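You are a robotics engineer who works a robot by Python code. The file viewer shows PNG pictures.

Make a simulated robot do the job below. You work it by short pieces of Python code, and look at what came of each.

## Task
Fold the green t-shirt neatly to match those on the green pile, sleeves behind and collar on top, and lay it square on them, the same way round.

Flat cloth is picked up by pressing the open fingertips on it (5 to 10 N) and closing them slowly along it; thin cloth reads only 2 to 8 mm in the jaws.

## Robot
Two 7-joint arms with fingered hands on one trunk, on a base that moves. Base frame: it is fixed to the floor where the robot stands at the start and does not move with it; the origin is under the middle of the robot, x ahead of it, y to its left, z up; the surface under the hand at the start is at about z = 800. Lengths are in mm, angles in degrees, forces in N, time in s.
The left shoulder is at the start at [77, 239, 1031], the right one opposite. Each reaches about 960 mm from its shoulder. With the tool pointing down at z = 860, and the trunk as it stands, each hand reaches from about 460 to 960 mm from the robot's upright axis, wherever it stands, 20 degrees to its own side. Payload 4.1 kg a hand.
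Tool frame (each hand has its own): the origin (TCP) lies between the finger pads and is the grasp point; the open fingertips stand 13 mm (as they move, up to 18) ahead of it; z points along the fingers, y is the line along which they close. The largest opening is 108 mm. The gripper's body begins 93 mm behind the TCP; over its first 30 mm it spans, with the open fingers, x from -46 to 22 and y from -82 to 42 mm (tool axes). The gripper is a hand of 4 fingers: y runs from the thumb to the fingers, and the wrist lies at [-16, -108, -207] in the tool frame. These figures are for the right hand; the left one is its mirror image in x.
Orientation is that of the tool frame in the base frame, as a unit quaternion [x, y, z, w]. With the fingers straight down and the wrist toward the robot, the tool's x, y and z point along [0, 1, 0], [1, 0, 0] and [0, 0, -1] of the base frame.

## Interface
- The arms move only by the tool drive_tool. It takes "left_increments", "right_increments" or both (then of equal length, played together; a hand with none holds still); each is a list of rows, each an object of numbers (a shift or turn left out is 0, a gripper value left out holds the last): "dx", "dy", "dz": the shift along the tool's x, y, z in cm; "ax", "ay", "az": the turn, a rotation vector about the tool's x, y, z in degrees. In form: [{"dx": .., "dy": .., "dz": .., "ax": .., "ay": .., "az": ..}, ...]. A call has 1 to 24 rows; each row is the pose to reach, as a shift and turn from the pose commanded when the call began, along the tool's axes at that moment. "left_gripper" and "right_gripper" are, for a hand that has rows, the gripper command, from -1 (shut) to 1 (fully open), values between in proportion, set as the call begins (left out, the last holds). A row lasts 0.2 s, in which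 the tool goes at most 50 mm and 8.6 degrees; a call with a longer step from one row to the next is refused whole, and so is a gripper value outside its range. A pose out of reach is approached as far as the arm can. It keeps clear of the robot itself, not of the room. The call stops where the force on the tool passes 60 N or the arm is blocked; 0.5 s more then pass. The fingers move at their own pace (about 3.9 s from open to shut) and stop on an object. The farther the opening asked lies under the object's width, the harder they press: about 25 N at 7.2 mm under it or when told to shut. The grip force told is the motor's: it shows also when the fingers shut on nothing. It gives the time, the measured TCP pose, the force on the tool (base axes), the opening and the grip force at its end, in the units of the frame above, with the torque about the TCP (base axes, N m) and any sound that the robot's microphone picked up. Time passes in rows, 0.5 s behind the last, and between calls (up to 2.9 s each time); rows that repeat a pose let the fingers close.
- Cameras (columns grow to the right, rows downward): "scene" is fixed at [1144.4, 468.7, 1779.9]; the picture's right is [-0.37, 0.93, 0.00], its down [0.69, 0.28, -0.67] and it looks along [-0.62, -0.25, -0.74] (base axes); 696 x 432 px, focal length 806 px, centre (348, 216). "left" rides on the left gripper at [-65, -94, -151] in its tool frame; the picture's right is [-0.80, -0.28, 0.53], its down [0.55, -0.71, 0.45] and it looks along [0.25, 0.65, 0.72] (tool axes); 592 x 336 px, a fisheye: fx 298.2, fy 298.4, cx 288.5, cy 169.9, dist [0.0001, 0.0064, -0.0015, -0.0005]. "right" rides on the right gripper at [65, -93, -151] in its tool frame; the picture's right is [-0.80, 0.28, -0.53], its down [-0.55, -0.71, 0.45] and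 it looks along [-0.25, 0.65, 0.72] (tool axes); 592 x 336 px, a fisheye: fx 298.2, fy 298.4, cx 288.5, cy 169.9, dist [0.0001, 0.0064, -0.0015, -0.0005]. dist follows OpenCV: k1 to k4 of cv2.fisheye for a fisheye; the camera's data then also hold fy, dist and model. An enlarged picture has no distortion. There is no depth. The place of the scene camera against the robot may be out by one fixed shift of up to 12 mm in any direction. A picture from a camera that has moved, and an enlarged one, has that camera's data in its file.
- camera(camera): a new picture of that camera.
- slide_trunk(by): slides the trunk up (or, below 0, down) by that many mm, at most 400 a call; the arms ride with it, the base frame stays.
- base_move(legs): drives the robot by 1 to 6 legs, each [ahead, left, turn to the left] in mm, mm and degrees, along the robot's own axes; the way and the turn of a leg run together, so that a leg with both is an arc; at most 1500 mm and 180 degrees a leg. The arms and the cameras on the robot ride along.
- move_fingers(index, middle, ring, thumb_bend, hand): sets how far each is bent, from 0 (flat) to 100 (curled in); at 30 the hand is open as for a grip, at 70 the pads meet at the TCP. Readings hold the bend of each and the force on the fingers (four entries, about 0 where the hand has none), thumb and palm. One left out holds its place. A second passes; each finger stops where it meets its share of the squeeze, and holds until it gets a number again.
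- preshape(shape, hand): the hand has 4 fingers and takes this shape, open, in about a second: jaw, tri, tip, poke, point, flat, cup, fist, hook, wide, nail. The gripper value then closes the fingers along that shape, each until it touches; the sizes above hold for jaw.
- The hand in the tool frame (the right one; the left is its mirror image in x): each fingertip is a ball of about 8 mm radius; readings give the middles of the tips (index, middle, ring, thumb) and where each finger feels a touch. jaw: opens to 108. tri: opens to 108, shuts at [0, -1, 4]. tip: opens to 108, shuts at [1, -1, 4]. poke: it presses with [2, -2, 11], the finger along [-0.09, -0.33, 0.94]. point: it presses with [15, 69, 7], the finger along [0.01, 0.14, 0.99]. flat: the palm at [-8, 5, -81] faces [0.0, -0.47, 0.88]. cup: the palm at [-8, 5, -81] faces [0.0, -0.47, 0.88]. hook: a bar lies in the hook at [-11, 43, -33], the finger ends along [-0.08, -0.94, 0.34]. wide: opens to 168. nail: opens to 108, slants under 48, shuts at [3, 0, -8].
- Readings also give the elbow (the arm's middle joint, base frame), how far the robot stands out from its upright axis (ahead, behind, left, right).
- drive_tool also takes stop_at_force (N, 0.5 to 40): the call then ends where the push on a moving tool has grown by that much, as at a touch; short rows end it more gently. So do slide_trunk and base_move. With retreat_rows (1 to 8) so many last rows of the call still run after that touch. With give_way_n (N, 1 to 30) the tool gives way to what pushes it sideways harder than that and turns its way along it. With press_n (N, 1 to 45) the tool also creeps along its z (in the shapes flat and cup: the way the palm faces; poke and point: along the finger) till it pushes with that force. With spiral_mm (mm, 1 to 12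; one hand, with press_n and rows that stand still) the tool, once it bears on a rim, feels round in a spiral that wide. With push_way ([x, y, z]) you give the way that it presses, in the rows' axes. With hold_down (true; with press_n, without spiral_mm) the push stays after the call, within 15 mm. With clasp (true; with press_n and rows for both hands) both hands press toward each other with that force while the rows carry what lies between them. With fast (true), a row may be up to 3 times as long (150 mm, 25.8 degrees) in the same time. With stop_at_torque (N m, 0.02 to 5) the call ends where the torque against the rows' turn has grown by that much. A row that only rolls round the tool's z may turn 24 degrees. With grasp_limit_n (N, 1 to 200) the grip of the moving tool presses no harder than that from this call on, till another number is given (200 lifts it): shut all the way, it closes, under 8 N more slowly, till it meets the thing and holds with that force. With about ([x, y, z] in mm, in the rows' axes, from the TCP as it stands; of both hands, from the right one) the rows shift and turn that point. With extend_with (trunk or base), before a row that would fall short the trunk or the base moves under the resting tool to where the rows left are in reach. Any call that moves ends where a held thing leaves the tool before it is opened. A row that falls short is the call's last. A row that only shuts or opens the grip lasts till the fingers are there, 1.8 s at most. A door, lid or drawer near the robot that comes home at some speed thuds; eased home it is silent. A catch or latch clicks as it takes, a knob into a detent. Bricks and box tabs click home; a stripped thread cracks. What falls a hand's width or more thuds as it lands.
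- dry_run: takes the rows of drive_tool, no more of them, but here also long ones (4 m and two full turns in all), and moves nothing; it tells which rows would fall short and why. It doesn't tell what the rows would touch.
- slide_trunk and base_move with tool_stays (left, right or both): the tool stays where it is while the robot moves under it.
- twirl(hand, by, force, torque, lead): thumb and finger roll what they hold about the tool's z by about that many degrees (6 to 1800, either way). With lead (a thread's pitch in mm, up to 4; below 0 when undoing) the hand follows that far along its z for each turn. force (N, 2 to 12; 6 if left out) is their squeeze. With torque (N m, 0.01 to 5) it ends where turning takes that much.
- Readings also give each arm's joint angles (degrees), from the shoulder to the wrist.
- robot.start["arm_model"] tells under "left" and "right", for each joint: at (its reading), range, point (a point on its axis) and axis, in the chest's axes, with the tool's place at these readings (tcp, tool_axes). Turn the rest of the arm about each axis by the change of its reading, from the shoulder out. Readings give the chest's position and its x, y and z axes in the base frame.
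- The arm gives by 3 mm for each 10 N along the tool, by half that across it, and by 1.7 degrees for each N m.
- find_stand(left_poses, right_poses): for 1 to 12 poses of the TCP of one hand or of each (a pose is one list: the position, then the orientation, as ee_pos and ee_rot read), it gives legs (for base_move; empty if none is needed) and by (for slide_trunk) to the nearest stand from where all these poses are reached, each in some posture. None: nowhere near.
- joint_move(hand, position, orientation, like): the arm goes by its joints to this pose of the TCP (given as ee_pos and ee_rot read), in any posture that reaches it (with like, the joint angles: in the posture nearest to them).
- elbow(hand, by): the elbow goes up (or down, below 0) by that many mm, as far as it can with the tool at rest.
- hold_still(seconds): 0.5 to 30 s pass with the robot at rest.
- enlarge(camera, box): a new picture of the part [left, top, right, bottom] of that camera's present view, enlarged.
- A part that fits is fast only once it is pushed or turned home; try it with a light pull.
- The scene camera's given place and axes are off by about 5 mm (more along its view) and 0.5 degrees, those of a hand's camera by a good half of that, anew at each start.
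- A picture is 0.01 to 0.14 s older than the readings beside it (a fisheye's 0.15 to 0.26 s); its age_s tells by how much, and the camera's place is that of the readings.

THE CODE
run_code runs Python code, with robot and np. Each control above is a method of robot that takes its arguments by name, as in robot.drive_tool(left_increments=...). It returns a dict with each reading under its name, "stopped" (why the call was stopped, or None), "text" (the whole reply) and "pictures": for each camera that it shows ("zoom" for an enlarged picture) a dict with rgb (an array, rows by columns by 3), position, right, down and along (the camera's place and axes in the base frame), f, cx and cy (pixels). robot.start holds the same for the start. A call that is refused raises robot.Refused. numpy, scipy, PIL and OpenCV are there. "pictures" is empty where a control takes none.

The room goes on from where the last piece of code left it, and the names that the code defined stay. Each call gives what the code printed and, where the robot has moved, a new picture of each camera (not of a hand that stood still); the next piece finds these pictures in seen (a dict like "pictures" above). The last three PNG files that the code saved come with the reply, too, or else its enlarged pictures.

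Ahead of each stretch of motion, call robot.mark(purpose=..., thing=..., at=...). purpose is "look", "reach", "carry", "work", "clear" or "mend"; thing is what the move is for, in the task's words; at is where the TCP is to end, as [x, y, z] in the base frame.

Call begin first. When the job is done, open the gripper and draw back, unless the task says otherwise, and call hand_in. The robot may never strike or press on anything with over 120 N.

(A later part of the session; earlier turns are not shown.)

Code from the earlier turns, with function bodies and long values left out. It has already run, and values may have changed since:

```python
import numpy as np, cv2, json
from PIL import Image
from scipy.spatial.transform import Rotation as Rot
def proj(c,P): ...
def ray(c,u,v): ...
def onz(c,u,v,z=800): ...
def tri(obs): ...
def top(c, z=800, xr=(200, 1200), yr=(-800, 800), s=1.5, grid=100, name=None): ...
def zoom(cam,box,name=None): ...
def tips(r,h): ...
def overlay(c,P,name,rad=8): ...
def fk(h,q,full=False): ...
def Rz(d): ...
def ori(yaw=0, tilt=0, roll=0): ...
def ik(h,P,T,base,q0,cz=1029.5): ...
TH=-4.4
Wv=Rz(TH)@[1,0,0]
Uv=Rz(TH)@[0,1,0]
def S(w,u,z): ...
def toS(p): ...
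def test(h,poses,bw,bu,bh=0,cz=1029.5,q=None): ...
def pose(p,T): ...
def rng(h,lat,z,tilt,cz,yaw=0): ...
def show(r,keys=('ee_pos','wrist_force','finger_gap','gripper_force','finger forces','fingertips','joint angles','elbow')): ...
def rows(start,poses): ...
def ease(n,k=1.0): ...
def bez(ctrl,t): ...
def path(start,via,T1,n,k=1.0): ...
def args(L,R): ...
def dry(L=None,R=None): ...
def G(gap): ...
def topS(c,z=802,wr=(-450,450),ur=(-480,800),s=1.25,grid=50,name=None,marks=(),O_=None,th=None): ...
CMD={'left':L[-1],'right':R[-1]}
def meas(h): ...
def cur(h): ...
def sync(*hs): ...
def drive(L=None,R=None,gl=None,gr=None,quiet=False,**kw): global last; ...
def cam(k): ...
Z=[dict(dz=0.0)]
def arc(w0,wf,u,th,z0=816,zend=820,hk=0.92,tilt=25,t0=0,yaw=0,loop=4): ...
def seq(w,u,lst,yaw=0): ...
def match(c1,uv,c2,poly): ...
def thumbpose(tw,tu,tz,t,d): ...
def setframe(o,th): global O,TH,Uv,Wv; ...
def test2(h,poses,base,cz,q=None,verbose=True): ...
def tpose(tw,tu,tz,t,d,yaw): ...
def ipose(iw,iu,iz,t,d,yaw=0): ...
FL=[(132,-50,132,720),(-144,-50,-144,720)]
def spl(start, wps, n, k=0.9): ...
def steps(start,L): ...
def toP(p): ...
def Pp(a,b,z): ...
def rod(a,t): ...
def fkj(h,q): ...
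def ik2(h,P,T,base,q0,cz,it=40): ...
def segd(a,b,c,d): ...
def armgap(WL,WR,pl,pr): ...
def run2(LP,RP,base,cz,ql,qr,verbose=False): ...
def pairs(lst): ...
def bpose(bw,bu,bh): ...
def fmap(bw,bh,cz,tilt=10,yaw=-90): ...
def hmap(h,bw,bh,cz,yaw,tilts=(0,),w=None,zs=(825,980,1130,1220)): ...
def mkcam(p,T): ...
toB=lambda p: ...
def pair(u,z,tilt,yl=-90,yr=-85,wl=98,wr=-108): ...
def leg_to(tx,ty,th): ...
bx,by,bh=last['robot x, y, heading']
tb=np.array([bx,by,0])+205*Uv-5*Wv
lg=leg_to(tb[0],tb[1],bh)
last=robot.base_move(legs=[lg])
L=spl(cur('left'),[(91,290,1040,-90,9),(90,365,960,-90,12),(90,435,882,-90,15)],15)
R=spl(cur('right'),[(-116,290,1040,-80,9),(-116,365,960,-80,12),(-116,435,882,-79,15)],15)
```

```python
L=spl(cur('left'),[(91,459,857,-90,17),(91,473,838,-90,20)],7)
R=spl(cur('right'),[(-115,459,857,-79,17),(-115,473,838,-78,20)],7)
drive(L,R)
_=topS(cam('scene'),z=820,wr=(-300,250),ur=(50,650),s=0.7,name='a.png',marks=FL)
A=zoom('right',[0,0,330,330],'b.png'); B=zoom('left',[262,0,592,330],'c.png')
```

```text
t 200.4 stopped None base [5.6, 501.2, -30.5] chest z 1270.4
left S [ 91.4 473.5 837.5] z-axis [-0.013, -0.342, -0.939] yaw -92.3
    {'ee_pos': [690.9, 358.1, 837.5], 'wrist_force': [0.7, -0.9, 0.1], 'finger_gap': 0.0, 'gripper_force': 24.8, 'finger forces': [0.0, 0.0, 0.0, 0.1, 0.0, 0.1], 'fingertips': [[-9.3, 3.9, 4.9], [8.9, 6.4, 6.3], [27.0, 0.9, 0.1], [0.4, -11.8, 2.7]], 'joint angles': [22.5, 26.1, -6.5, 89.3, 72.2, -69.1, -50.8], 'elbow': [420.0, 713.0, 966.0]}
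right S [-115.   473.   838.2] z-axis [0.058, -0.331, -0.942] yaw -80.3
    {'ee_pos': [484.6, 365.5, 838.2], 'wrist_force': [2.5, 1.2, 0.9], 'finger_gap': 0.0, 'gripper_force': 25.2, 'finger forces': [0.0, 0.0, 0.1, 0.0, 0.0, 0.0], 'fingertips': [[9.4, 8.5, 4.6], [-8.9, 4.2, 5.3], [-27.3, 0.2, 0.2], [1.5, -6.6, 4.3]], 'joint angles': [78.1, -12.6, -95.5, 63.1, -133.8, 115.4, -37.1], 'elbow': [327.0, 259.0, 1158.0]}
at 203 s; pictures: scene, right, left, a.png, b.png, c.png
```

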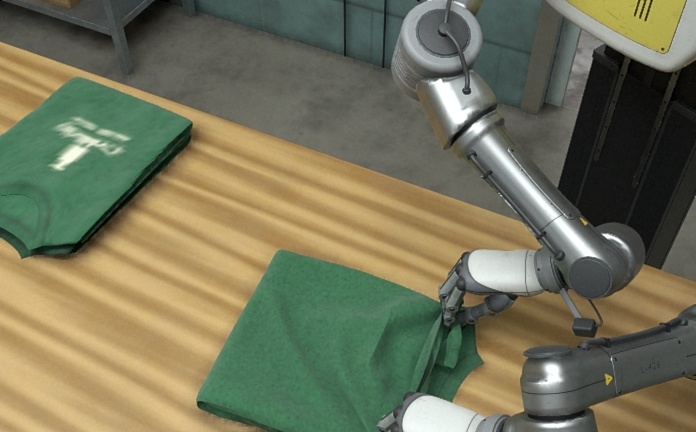

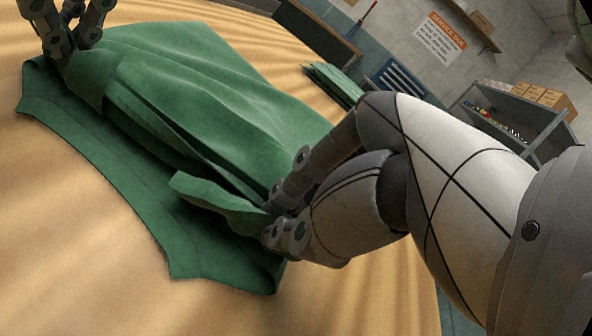

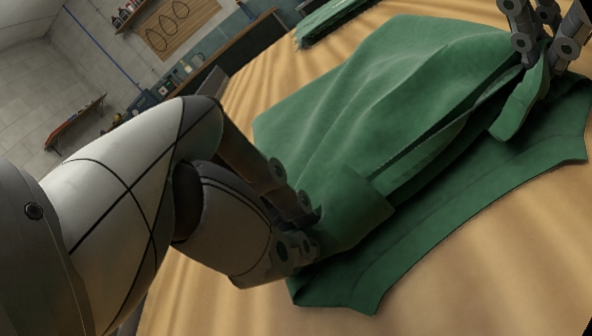

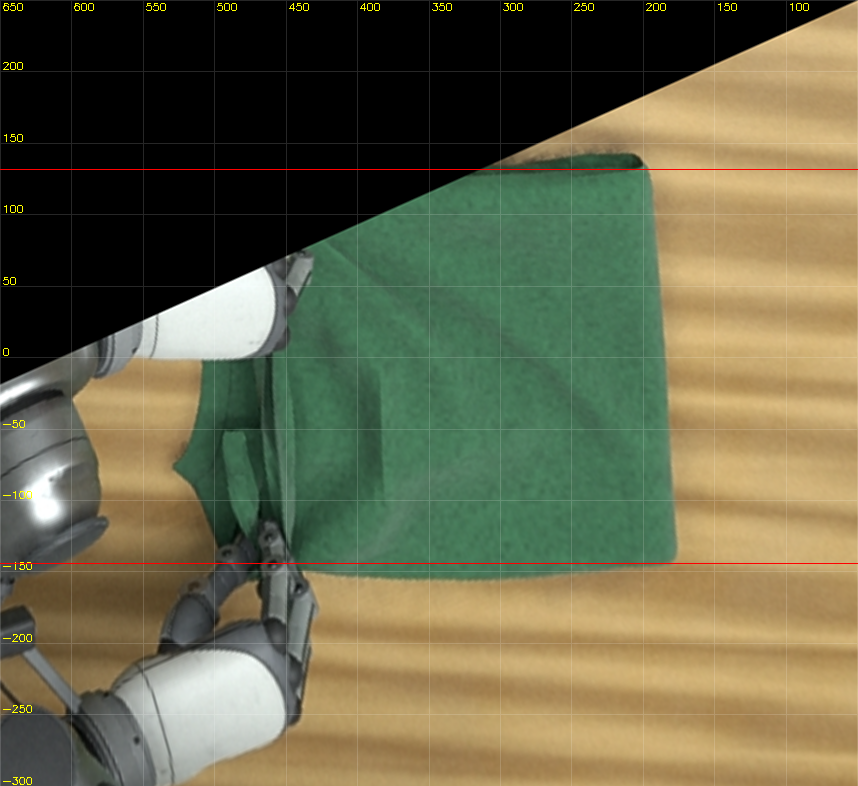

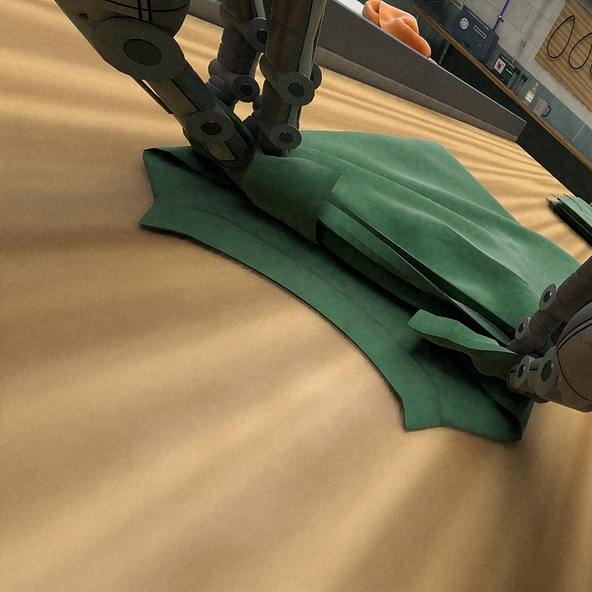

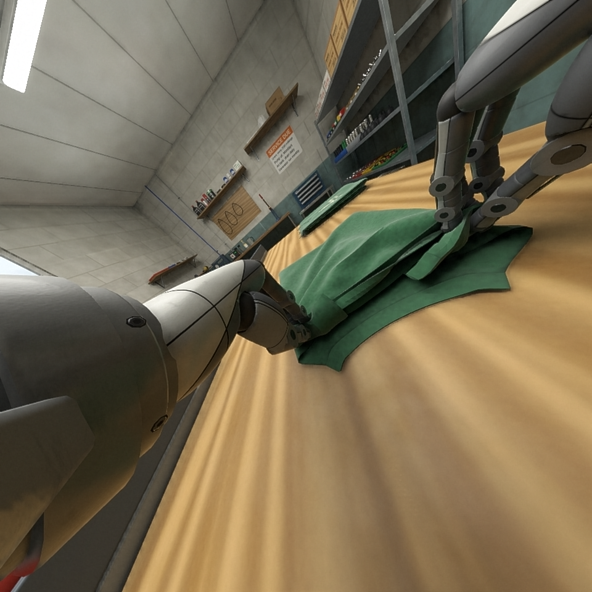

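```python
def fpose(fw,fu,fz,t,d,yaw):
    # pose from the place of the fingers' side (tool y=+d, z=4.5)
    T=ori(TH+yaw,t); return S(fw,fu,fz)-T@np.array([0,d,4.5]),T
for h in ('left','right'): print([toS(p) for p in tips(last,h)])
robot.mark(purpose='reach',thing='shoulders and hem of the folded green t-shirt',at=[float(v) for v in S(96,490,820)])
L=[fpose(91+5*a,466-7*a,835-2*a,20-12*a,6,-90) for a in ease(4)]
R=[fpose(-114+5*a,466-7*a,835-2*a,20-12*a,6,-78-4*a) for a in ease(4)]
f=np.minimum(np.arange(1,11)/9,1)
L2=[fpose(96,459,833+2*a,8,6+25*a,-90) for a in f]; R2=[fpose(-109,459,833+2*a,8,6+25*a,-82) for a in f]
print(steps(cur('left'),L),steps(cur('right'),R))
dry(L+L2+[fpose(96,459,816,8,31,-90)],R+R2+[fpose(-109,459,816,8,31,-82)])
```

```text
[array([ 82.1, 468.2, 834.2]), array([100.3, 465.3, 833.8]), array([118.4, 472.6, 837.7]), array([ 91.9, 483.7, 830.9])]
[array([-103.8,  465.6,  836.7]), array([-122.5,  465.6,  834.6]), array([-141.7,  467.1,  838. ]), array([-114.5,  478. ,  831.9])]
(np.float64(3.2), np.float64(4.2)) (np.float64(3.3), np.float64(4.5))
every row is in reach
left fingertips at the last pose, as now bent (base frame): [[687.0, 371.0, 812.0], [704.0, 368.0, 810.0], [723.0, 373.0, 816.0], [697.0, 386.0, 812.0]]
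right fingertips at the last pose, as now bent (base frame): [[498.0, 375.0, 812.0], [478.0, 377.0, 812.0], [460.0, 379.0, 815.0], [487.0, 389.0, 811.0]]
at 204 s; pictures: scene
```

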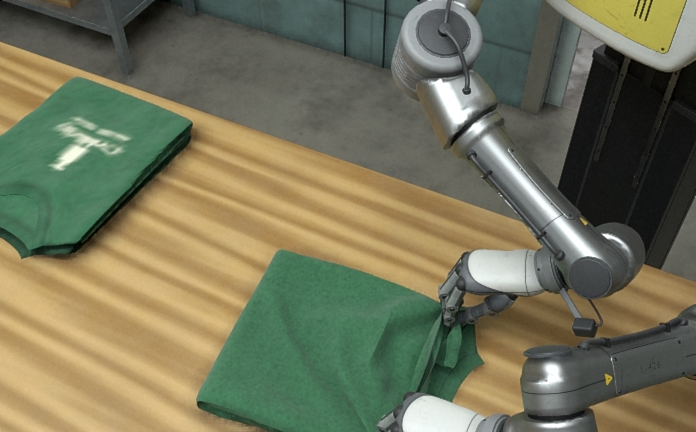

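```python
drive(L,R,quiet=True)
drive(L2,R2,G(46),G(46))
for h in ('left','right'): print([toS(p) for p in tips(last,h)])
A=zoom('right',[0,0,200,200],'a.png'); B=zoom('left',[412,0,592,180],'b.png')
_=topS(cam('left'),z=806,wr=(-180,160),ur=(380,580),s=0.4,grid=25,name='c.png',marks=[tuple(toS(p)[:2]) for h in ('left','right') for p in tips(last,h)])
```

```text
t 211.2 stopped None base [5.6, 501.2, -30.5] chest z 1270.4
left S [ 96.5 491.6 834.8] z-axis [-0.005, -0.144, -0.99] yaw -92.4
    {'ee_pos': [696.7, 376.0, 834.8], 'wrist_force': [0.0, -1.8, 1.1], 'finger_gap': 46.0, 'gripper_force': 0.0, 'finger forces': [0.1, 0.2, 0.0, 0.0, 0.0, 0.0], 'fingertips': [[-8.0, 31.1, 4.6], [10.7, 31.2, 4.8], [28.6, 30.7, -0.6], [2.6, -31.3, 3.6]], 'joint angles': [25.4, 28.8, -11.7, 90.1, 64.8, -74.0, -43.0], 'elbow': [440.0, 714.0, 982.0]}
right S [-113.7  489.7  835. ] z-axis [0.011, -0.141, -0.99] yaw -84.0
    {'ee_pos': [486.5, 382.1, 835.0], 'wrist_force': [1.3, -0.5, 0.0], 'finger_gap': 47.5, 'gripper_force': 0.1, 'finger forces': [0.0, 0.0, 0.1, 0.0, 0.0, 0.0], 'fingertips': [[8.5, 30.8, 4.9], [-9.3, 31.3, 3.2], [-28.3, 30.1, -0.2], [-2.3, -31.4, 4.2]], 'joint angles': [76.7, -9.2, -89.6, 64.5, -129.7, 110.5, -36.3], 'elbow': [326.0, 236.0, 1156.0]}
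[array([ 88.4, 460.2, 834.7]), array([107.1, 460. , 834.5]), array([125. , 461.2, 839.8]), array([ 99.3, 522.1, 826.7])]
[array([-100.9,  460. ,  834.5]), array([-118.5,  457.2,  836.3]), array([-137.5,  456.2,  839.6]), array([-120.4,  519.5,  826.4])]
at 212 s; pictures: scene, right, left, a.png, b.png, c.png
```

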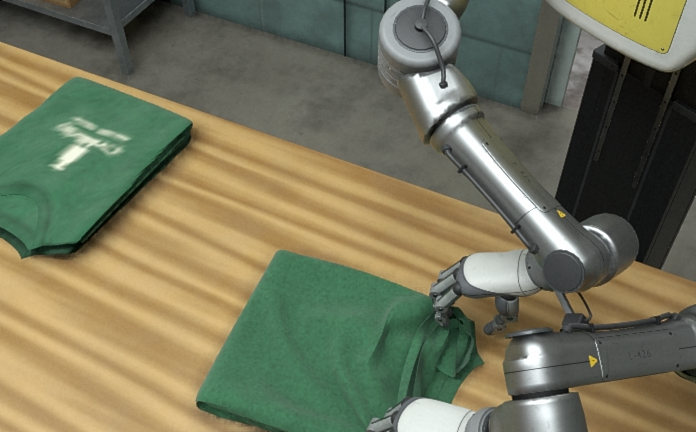

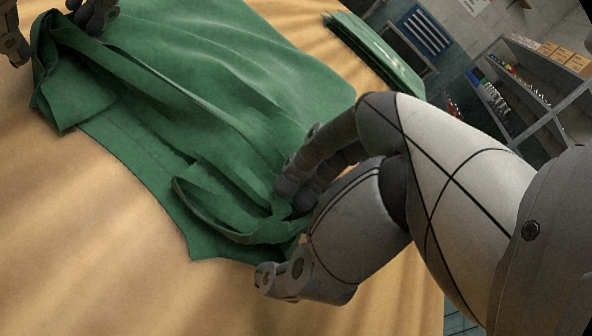

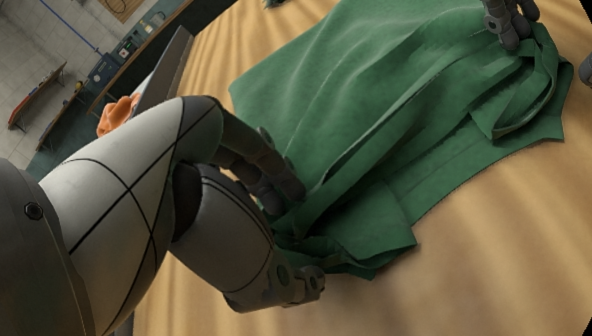

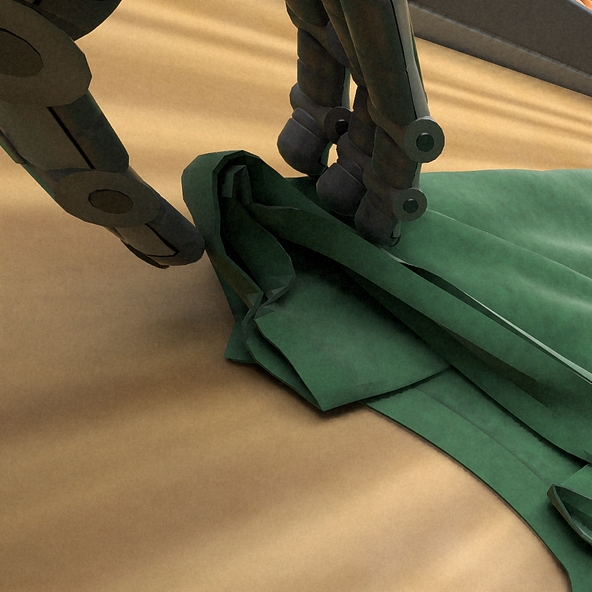

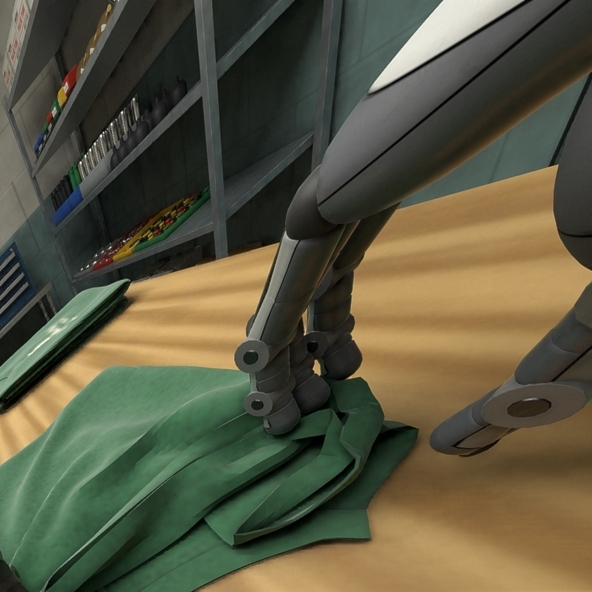

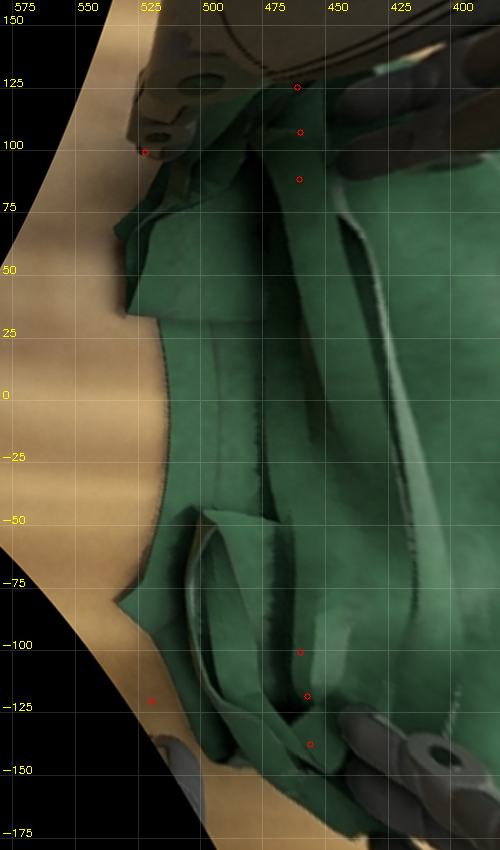

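```python
L=[fpose(96,459,835-16.5*a,8,31,-90) for a in ease(4)]; R=[fpose(-109+2*a,459-2*a,835-16.5*a,8,31,-82) for a in ease(4)]
drive(L,R,quiet=True); print(last['left_wrist_force'],last['right_wrist_force'])
last=robot.drive_tool(left_increments=Z*7,right_increments=Z*7,press_n=10)
print(last['left_wrist_force'],last['right_wrist_force'],last['left_finger forces'],last['right_finger forces'])
for h in ('left','right'): print([toS(p) for p in tips(last,h)])
A=zoom('right',[0,0,200,200],'a.png'); B=zoom('left',[412,0,592,180],'b.png')
```

```text
[1.0, 0.5, 1.9] [2.6, 1.0, 2.2]
[0.1, 3.2, 10.8] [1.2, 1.7, 9.9] [0.0, 0.0, 0.1, 0.0, 9.3, 0.0] [0.0, 0.0, 0.0, 0.0, 5.3, 0.1]
[array([ 87.6, 458.5, 817.1]), array([105.7, 459.3, 817.3]), array([125.1, 459.9, 821.7]), array([ 99.2, 520.9, 809.3])]
[array([-98.4, 456.9, 818.6]), array([-116.3,  454.8,  817.6]), array([-135.4,  454.2,  822.8]), array([-118.5,  516.9,  811. ])]
at 215 s; pictures: scene, right, left, a.png, b.png
```

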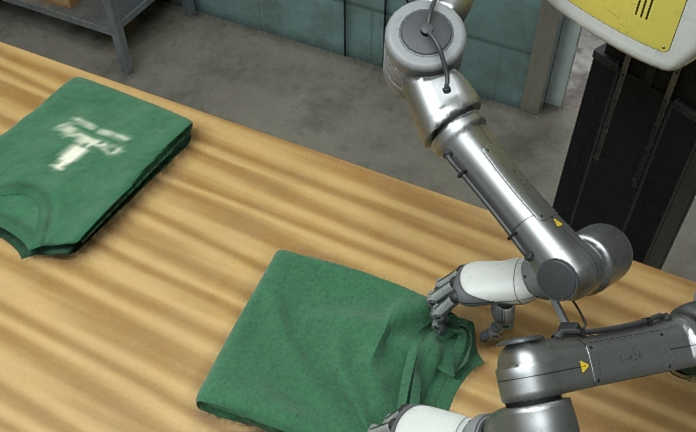

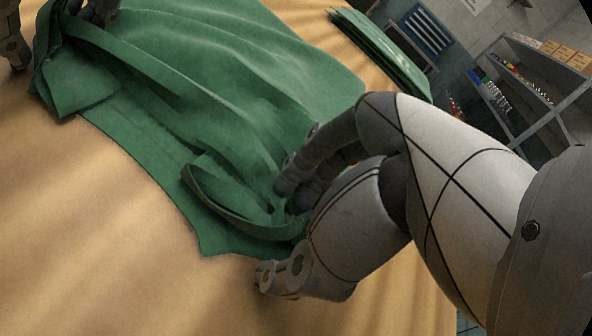

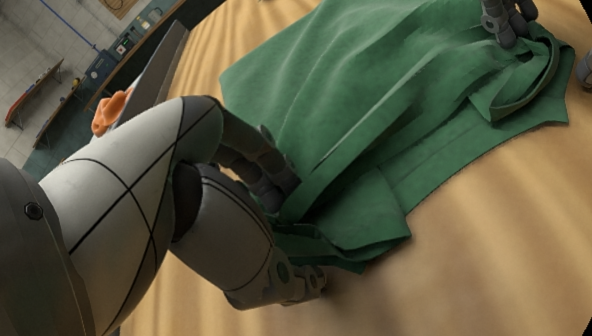

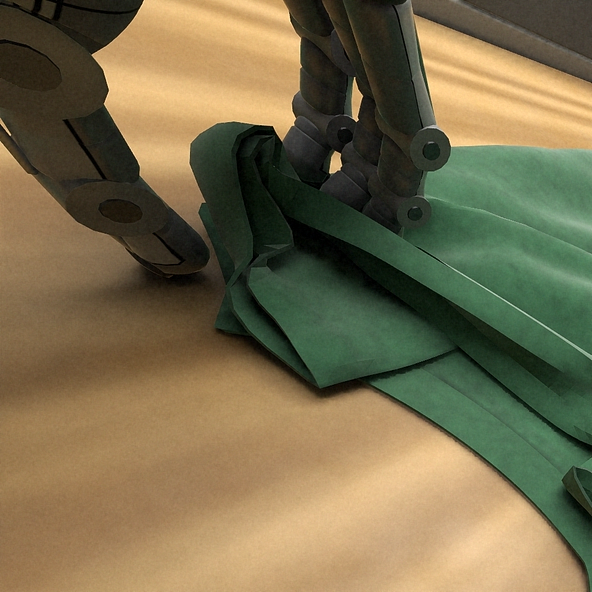

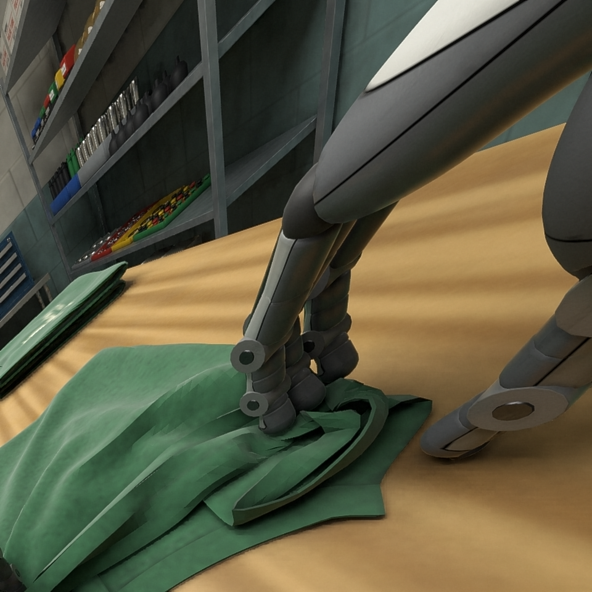

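```python
sync()
robot.mark(purpose='work',thing='pinch shoulders and hem of the folded green t-shirt',at=[float(v) for v in S(96,469,818)])
f=np.minimum(np.arange(1,14)/8.5,1)
def closing(h,yaw):
    p,T=cur(h); d=Rz(TH+yaw)@[1,0,0]
    return [(p+d*21*a+[0,0,-1.0*a],T@Rot.from_euler('x',-6*a,degrees=True).as_matrix()) for a in f]
drive(closing('left',-90),closing('right',-82),-1,-1,press_n=10)
for h in ('left','right'): print([toS(p) for p in tips(last,h)])
A=zoom('right',[0,0,200,200],'a.png'); B=zoom('left',[412,0,592,180],'b.png')
```

```text
t 218.5 stopped None base [5.6, 501.2, -30.5] chest z 1270.9
left S [ 96.2 470.  817.8] z-axis [-0.002, -0.244, -0.97] yaw -92.0
    {'ee_pos': [695.5, 354.4, 817.8], 'wrist_force': [-1.7, 1.7, 10.2], 'finger_gap': 0.0, 'gripper_force': 25.0, 'finger forces': [0.0, 0.2, 0.0, 0.0, 0.0, 0.0], 'fingertips': [[-9.1, 3.4, 4.5], [11.1, 4.6, 2.6], [26.7, 1.2, 1.0], [-0.2, -12.8, 2.5]], 'joint angles': [24.8, 25.5, -9.9, 86.0, 66.8, -69.5, -48.9], 'elbow': [428.0, 698.9, 971.0]}
right S [-108.2  467.2  818.8] z-axis [0.028, -0.241, -0.97] yaw -84.2
    {'ee_pos': [491.2, 359.4, 818.8], 'wrist_force': [2.2, 3.6, 10.0], 'finger_gap': 0.0, 'gripper_force': 24.9, 'finger forces': [0.0, 0.1, 0.0, 0.0, 0.0, 0.0], 'fingertips': [[8.7, 5.5, 4.5], [-9.5, 4.8, 2.7], [-28.9, -0.1, 0.9], [1.0, -8.0, 1.9]], 'joint angles': [76.2, -11.1, -94.0, 59.7, -131.9, 110.4, -37.0], 'elbow': [324.0, 248.0, 1150.0]}
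[array([ 87.1, 465.6, 814.2]), array([107.3, 465. , 816.5]), array([122.9, 468.7, 817.3]), array([ 96. , 481.8, 812.2])]
[array([-98.7, 462. , 815.8]), array([-116.8,  460.6,  817.3]), array([-136.8,  463. ,  817.8]), array([-108.2,  474.5,  815. ])]
at 220 s; pictures: scene, right, left, a.png, b.png
```

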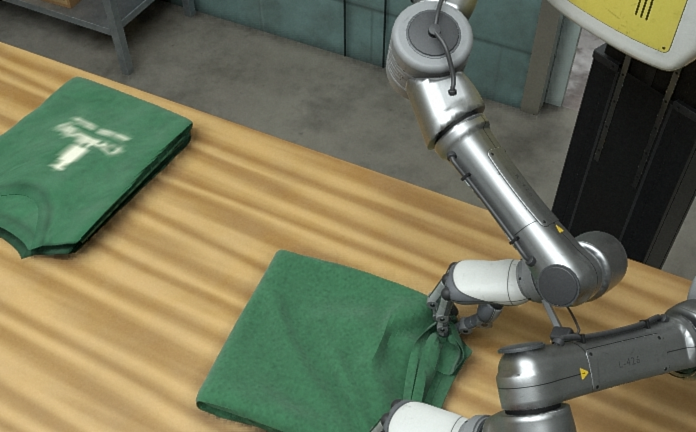

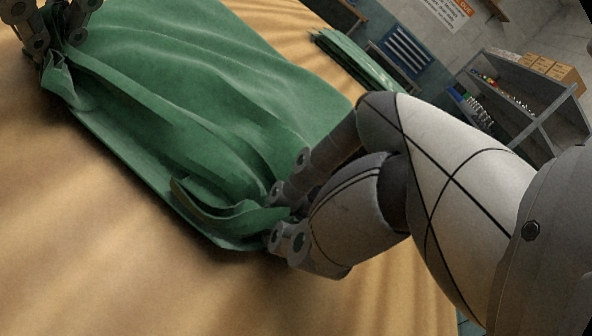

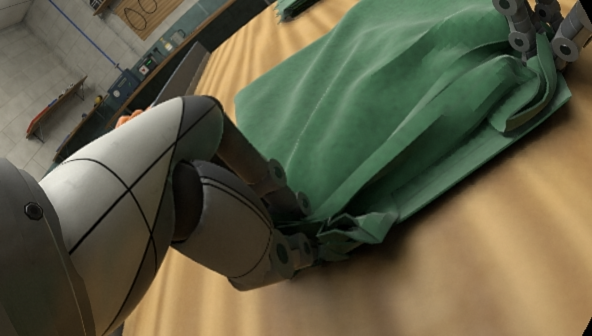

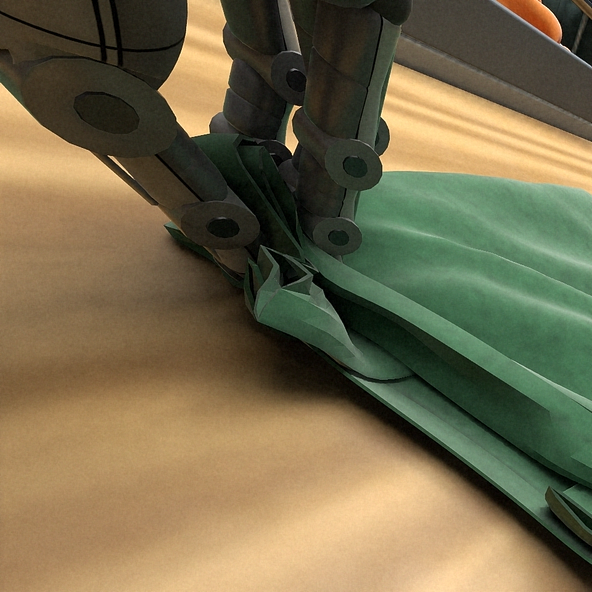

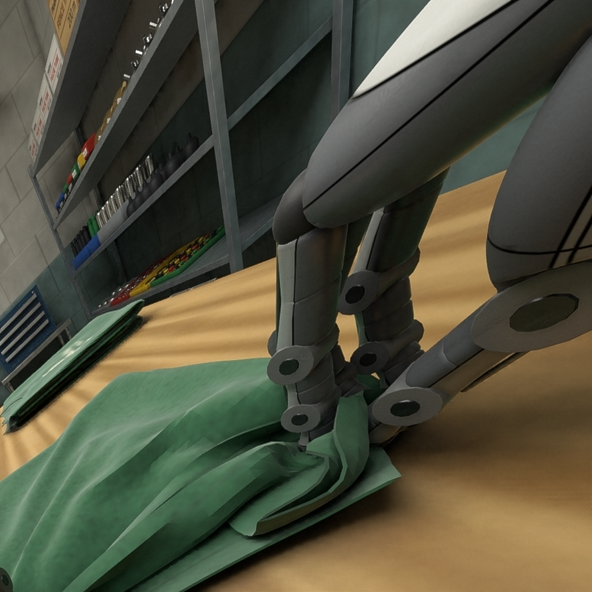

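```python
sync()
for h in CMD: CMD[h]=(CMD[h][0]-[0,0,2.5],CMD[h][1])
robot.mark(purpose='carry',thing='folded green t-shirt to the green pile',at=[float(v) for v in Pp(140,100,870)])
L=path(cur('left'),[S(96,466,850),S(96,445,890)],ori(TH-90,6),7); R=path(cur('right'),[S(-108,464,850),S(-108,443,890)],ori(TH-82,6),7)
drive(L,R)
A=zoom('right',[0,0,200,200],'a.png'); B=zoom('left',[412,0,592,180],'b.png'); C=zoom('scene',[340,240,540,432],'c.png')
```

```text
t 222.6 stopped None base [5.6, 501.2, -30.5] chest z 1270.9
left S [ 96.5 444.4 887.4] z-axis [-0.012, -0.106, -0.994] yaw -92.3
    {'ee_pos': [694.9, 328.8, 887.4], 'wrist_force': [1.5, -1.5, -1.7], 'finger_gap': 0.0, 'gripper_force': 25.1, 'finger forces': [0.0, 0.1, 0.0, 0.1, 0.0, 0.0], 'fingertips': [[-8.0, 3.2, 5.0], [10.8, 3.6, 3.2], [27.1, 0.1, 0.4], [-0.2, -12.8, 2.5]], 'joint angles': [31.9, 27.0, -14.0, 91.6, 61.4, -78.6, -34.5], 'elbow': [463.0, 678.0, 1000.0]}
right S [-108.4  443.   889.4] z-axis [0.005, -0.104, -0.995] yaw -84.3
    {'ee_pos': [490.1, 335.3, 889.4], 'wrist_force': [1.7, 1.0, -0.7], 'finger_gap': 0.0, 'gripper_force': 25.7, 'finger forces': [0.0, 0.1, 0.0, 0.1, 0.1, 0.0], 'fingertips': [[8.9, 7.0, 5.7], [-9.5, 4.8, 2.7], [-28.9, -0.1, 0.9], [1.0, -8.0, 1.9]], 'joint angles': [83.2, 0.6, -89.2, 75.1, -121.5, 109.6, -35.2], 'elbow': [334.0, 179.0, 1208.0]}
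at 225 s; pictures: scene, right, left, a.png, b.png, c.png
```

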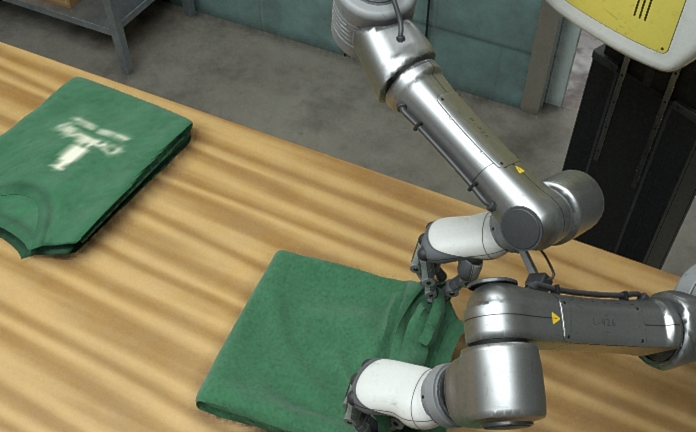

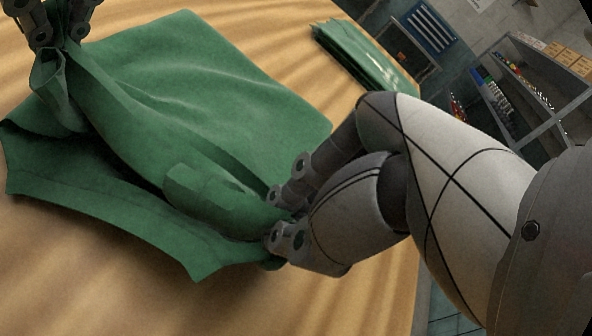

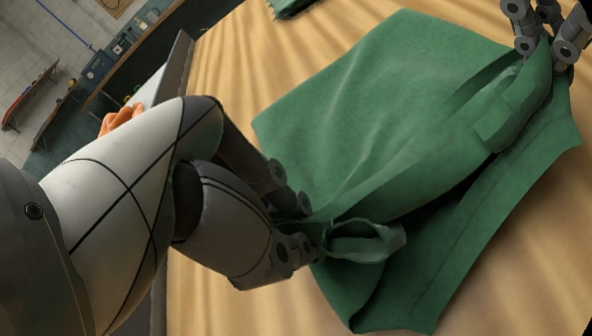

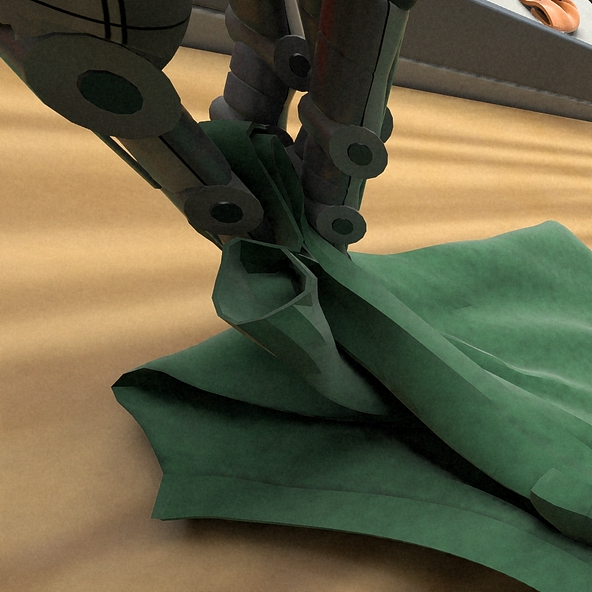

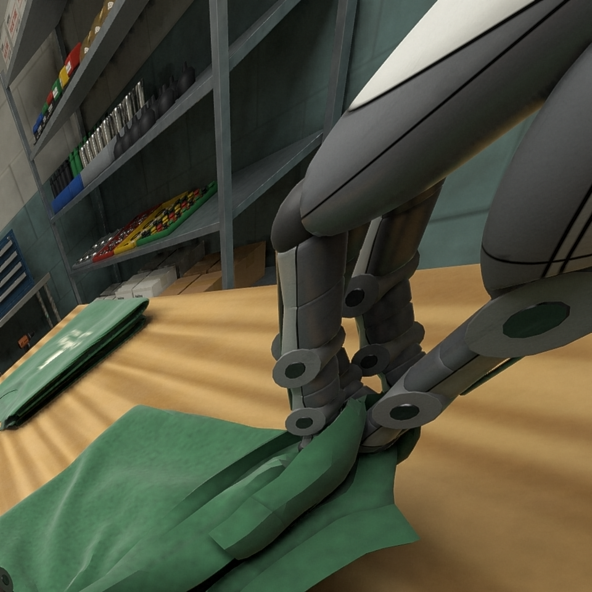

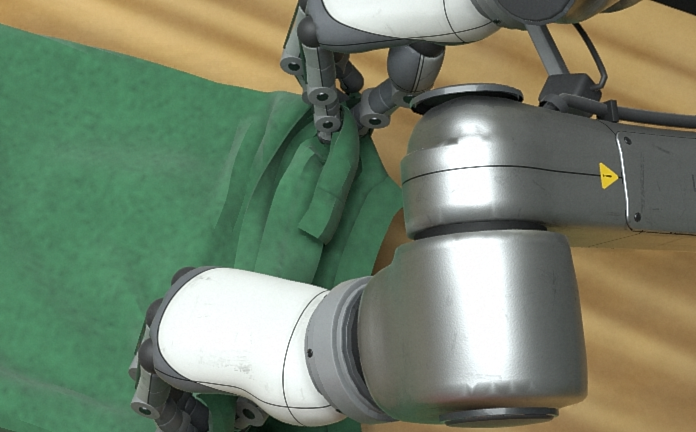

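```python
PLc=cam('left')
for k,o in {'far tip':[(A,152,518),(PLc,429,334)],'far corner':[(A,111,388),(PLc,350,330)],'neck base':[(A,162,470),(PLc,402,329)]}.items():
    p,e=tri(o); print(k,toS(p),e)
PRc=cam('right'); p,e=tri([(PRc,193,283),(B,420,542)]); print('near tip',toS(p),e)
D=zoom('right',[190,190,320,320],'a.png'); E=zoom('left',[520,20,592,110],'b.png'); F=zoom('left',[260,190,460,336],'c.png')
```

```text
far tip [ 54.8 529.1 827.7] [array([-3.6,  1.7]), array([-0.5, -1.2])]
far corner [101.3 504.6 832.2] [array([ 1.6, -0.6]), array([0.2, 0.6])]
neck base [ 69.4 516.9 827. ] [array([-5.4,  2.3]), array([-0.7, -1.9])]
near tip [-80.8 502.  873.8] [array([-1. ,  1.3]), array([-2.3, -1.8])]
at 231 s; pictures: a.png, b.png, c.png
```

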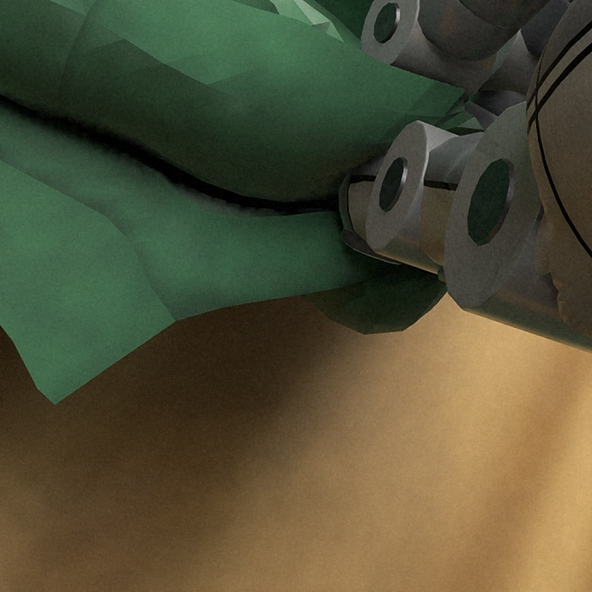

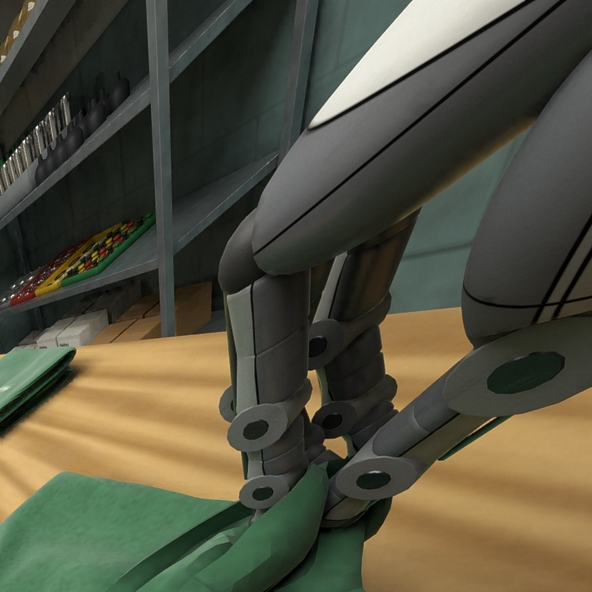

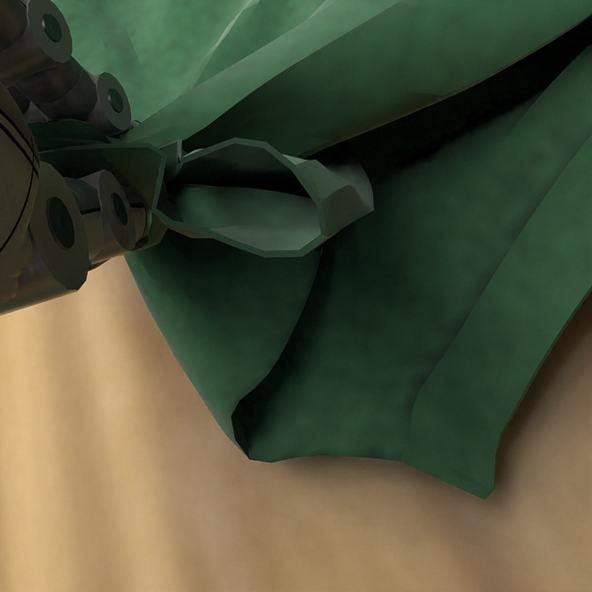

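```python
robot.mark(purpose='mend',thing='far shoulder of the folded green t-shirt',at=[float(v) for v in S(82,492,826)])
p1,T1=fpose(84,455,843,-4,6,-90)
L=path(cur('left'),[S(90,455,870),p1],T1,6)
dry(L)
drive(L,None,quiet=True)
PLc=cam('left'); A=zoom('right',[0,0,200,200])
Image.fromarray(A['rgb']).save('a.png')
f=np.minimum(np.arange(1,14)/12,1)
L=[fpose(84,455,843,-4+4*a,6+35*a,-90) for a in f]
drive(L,None,G(66)); print([toS(p) for p in tips(last,'left')])
A2=zoom('right',[0,0,200,200],'b.png'); F=zoom('left',[260,150,460,336],'c.png')
```

```text
every row is in reach
left fingertips at the last pose, as now bent (base frame): [[674.0, 342.0, 840.0], [694.0, 340.0, 842.0], [710.0, 343.0, 846.0], [684.0, 358.0, 844.0]]
t 236.6 stopped None base [5.6, 501.2, -30.5] chest z 1270.9
left S [ 84.  495.2 844.8] z-axis [-0.008, 0.002, -1.0] yaw -92.3
    {'ee_pos': [684.3, 380.0, 844.8], 'wrist_force': [-0.4, -1.2, -1.0], 'finger_gap': 65.7, 'gripper_force': 0.1, 'finger forces': [0.1, 0.0, 0.1, 0.0, 0.0, 0.0], 'fingertips': [[-8.8, 40.1, 4.2], [10.2, 41.6, 4.0], [28.5, 42.0, 0.1], [4.1, -42.0, 1.7]], 'joint angles': [27.2, 29.9, -15.9, 93.6, 59.5, -79.6, -35.1], 'elbow': [449.0, 711.0, 990.0]}
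right S [-108.2  442.6  889.2] z-axis [0.003, -0.104, -0.995] yaw -84.3
    {'ee_pos': [490.2, 334.9, 889.2], 'wrist_force': [1.5, 0.8, -0.5], 'finger_gap': 0.0, 'gripper_force': 24.7, 'finger forces': [0.1, 0.0, 0.0, 0.0, 0.1, 0.0], 'fingertips': [[10.5, 4.2, 5.0], [-10.7, 3.9, 4.3], [-28.9, -0.1, 0.9], [1.0, -7.5, 2.3]], 'joint angles': [83.2, 0.6, -89.2, 75.0, -121.6, 109.6, -35.3], 'elbow': [334.0, 179.0, 1208.0]}
[array([ 75.1, 455.1, 840.6]), array([ 94.1, 453.6, 840.6]), array([112.4, 453.1, 844.4]), array([ 88.1, 537.2, 843.1])]
at 238 s; pictures: scene, left, a.png, b.png, c.png
```

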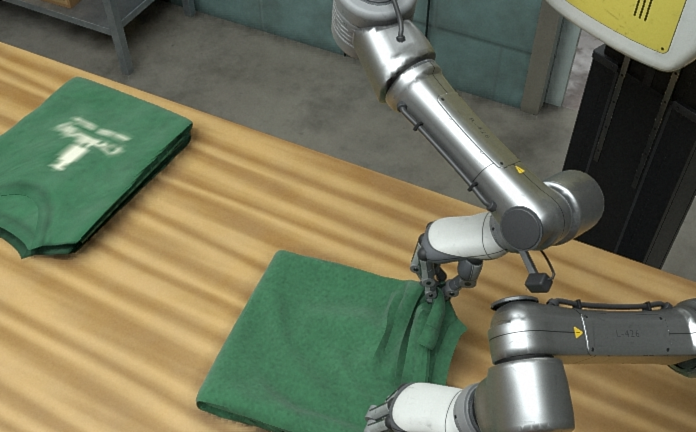

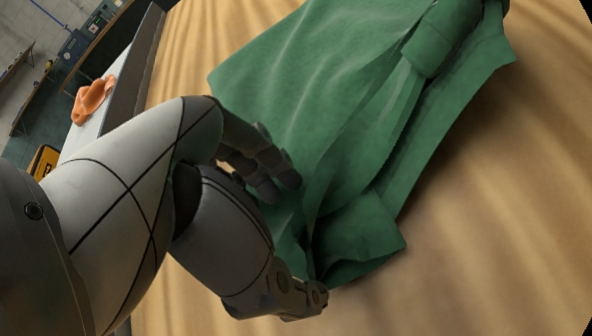

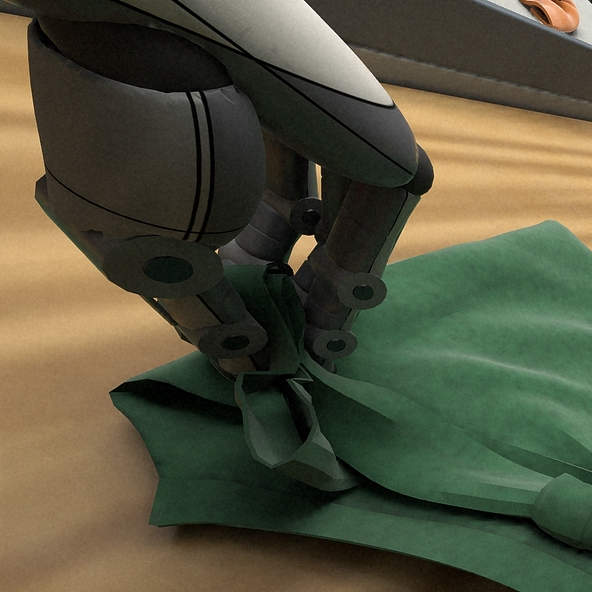

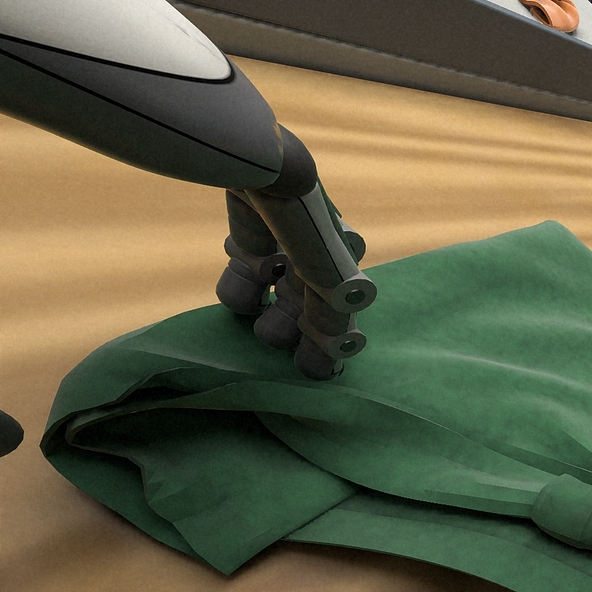

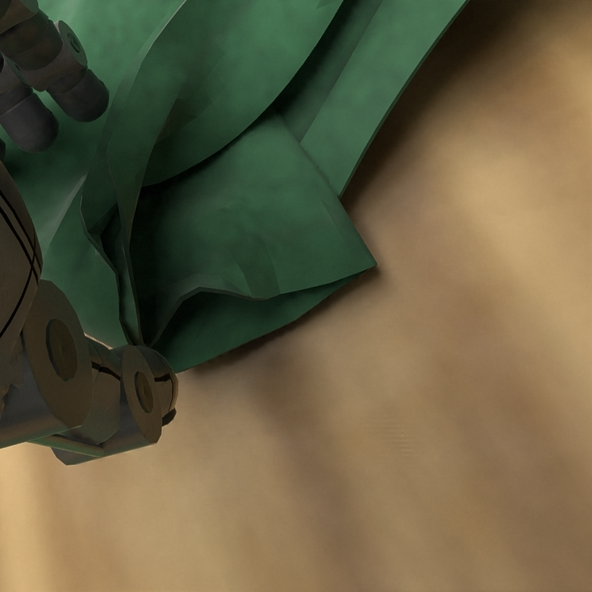

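```python
for k,o in {'flap corner':[(A2,228,575),(F,376,265)],'neck cross':[(A2,283,538),(F,342,194)],'flap root':[(A2,355,492),(F,277,113)],'kink':[(A2,140,462),(F,200,289)],'inner corner':[(A2,70,440),(F,145,345)]}.items():
    p,e=tri(o); print(k,toS(p),e)
G1=zoom('right',[0,60,110,220],'a.png')
_=topS(cam('right'),z=822,wr=(-100,160),ur=(380,580),s=0.4,grid=25,name='b.png')
_=topS(cam('scene'),z=820,wr=(-200,180),ur=(130,600),s=0.6,grid=50,name='c.png')
```

```text
flap corner [ 28.8 530.5 816. ] [array([-4.3,  6.7]), array([-8.8, -6.5])]
neck cross [ 26.3 514.2 823.9] [array([-3.8,  7. ]), array([-9.6, -6.5])]
flap root [ 29.  483.9 820.1] [array([-1.6,  4.3]), array([-6.1, -3.7])]
kink [ 66.1 522.2 837. ] [array([-5.9,  9.5]), array([-11.4,  -8.8])]
inner corner [ 86.9 525.6 829.9] [array([-4.9,  7.9]), array([-8.9, -7. ])]
at 238 s; pictures: a.png, b.png, c.png
```

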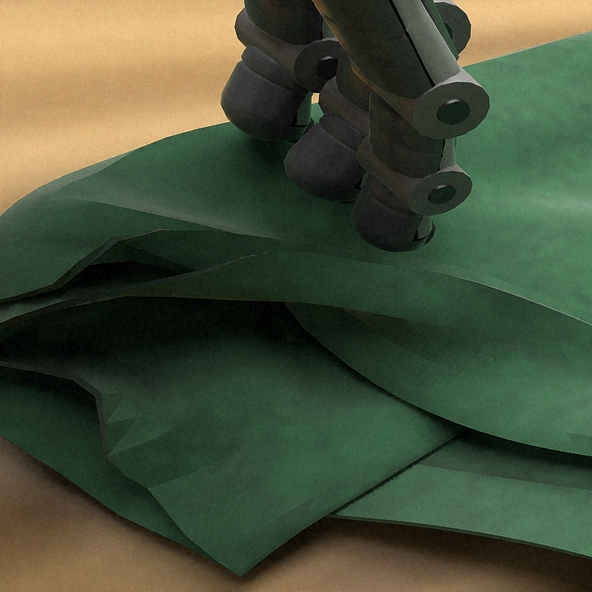

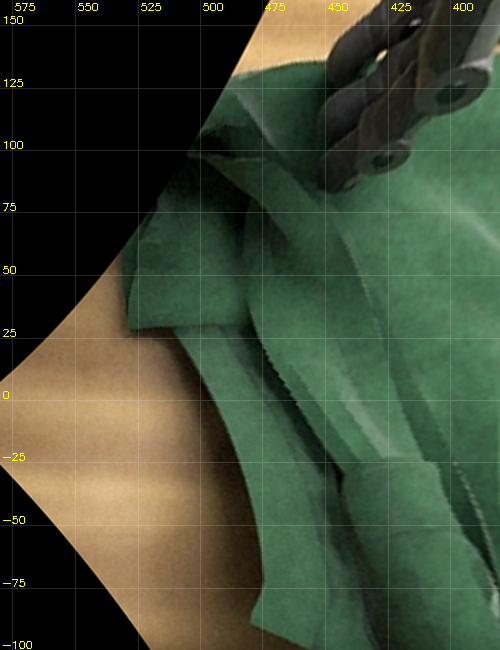

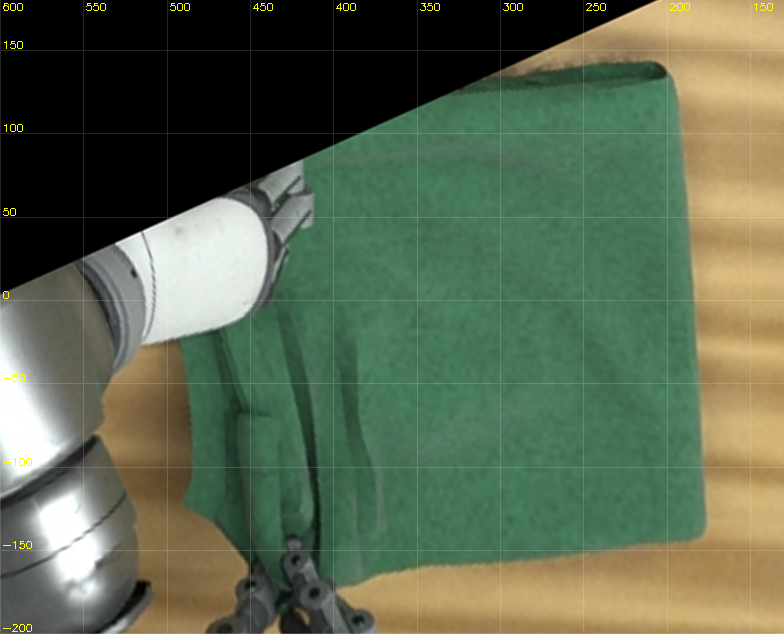

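```python
def thpose(tw,tu,tz,t,d,yaw):
    T=ori(TH+yaw,t); return S(tw,tu,tz)-T@np.array([0,-d,3.0]),T
robot.mark(purpose='mend',thing='far hem corner of the green t-shirt, back inside the shoulder',at=[float(v) for v in S(82,518,824)])
p1,T1=thpose(80,550,813,26,21,-90)
L=path(cur('left'),[S(82,520,866),p1+[0,10,25],p1],T1,10)
p2,T2=thpose(80,531,813,26,21,-90)
dry(L+[(p2,T2)])
drive(L,None,G(26),quiet=True); print([toS(p) for p in tips(last,'left')],last['left_wrist_force'])
A2=zoom('right',[0,40,170,260],'b.png'); F=zoom('left',[240,130,440,330],'c.png')
```

```text
every row is in reach
left fingertips at the last pose, as now bent (base frame): [[671.0, 360.0, 836.0], [690.0, 358.0, 837.0], [708.0, 358.0, 841.0], [687.0, 433.0, 803.0]]
[array([ 72. , 511.7, 827.3]), array([ 89.6, 512.3, 827.5]), array([108.5, 512.5, 831.7]), array([ 81.2, 549. , 811.3])] [0.3, -1.3, 0.0]
at 242 s; pictures: scene, left, b.png, c.png
```

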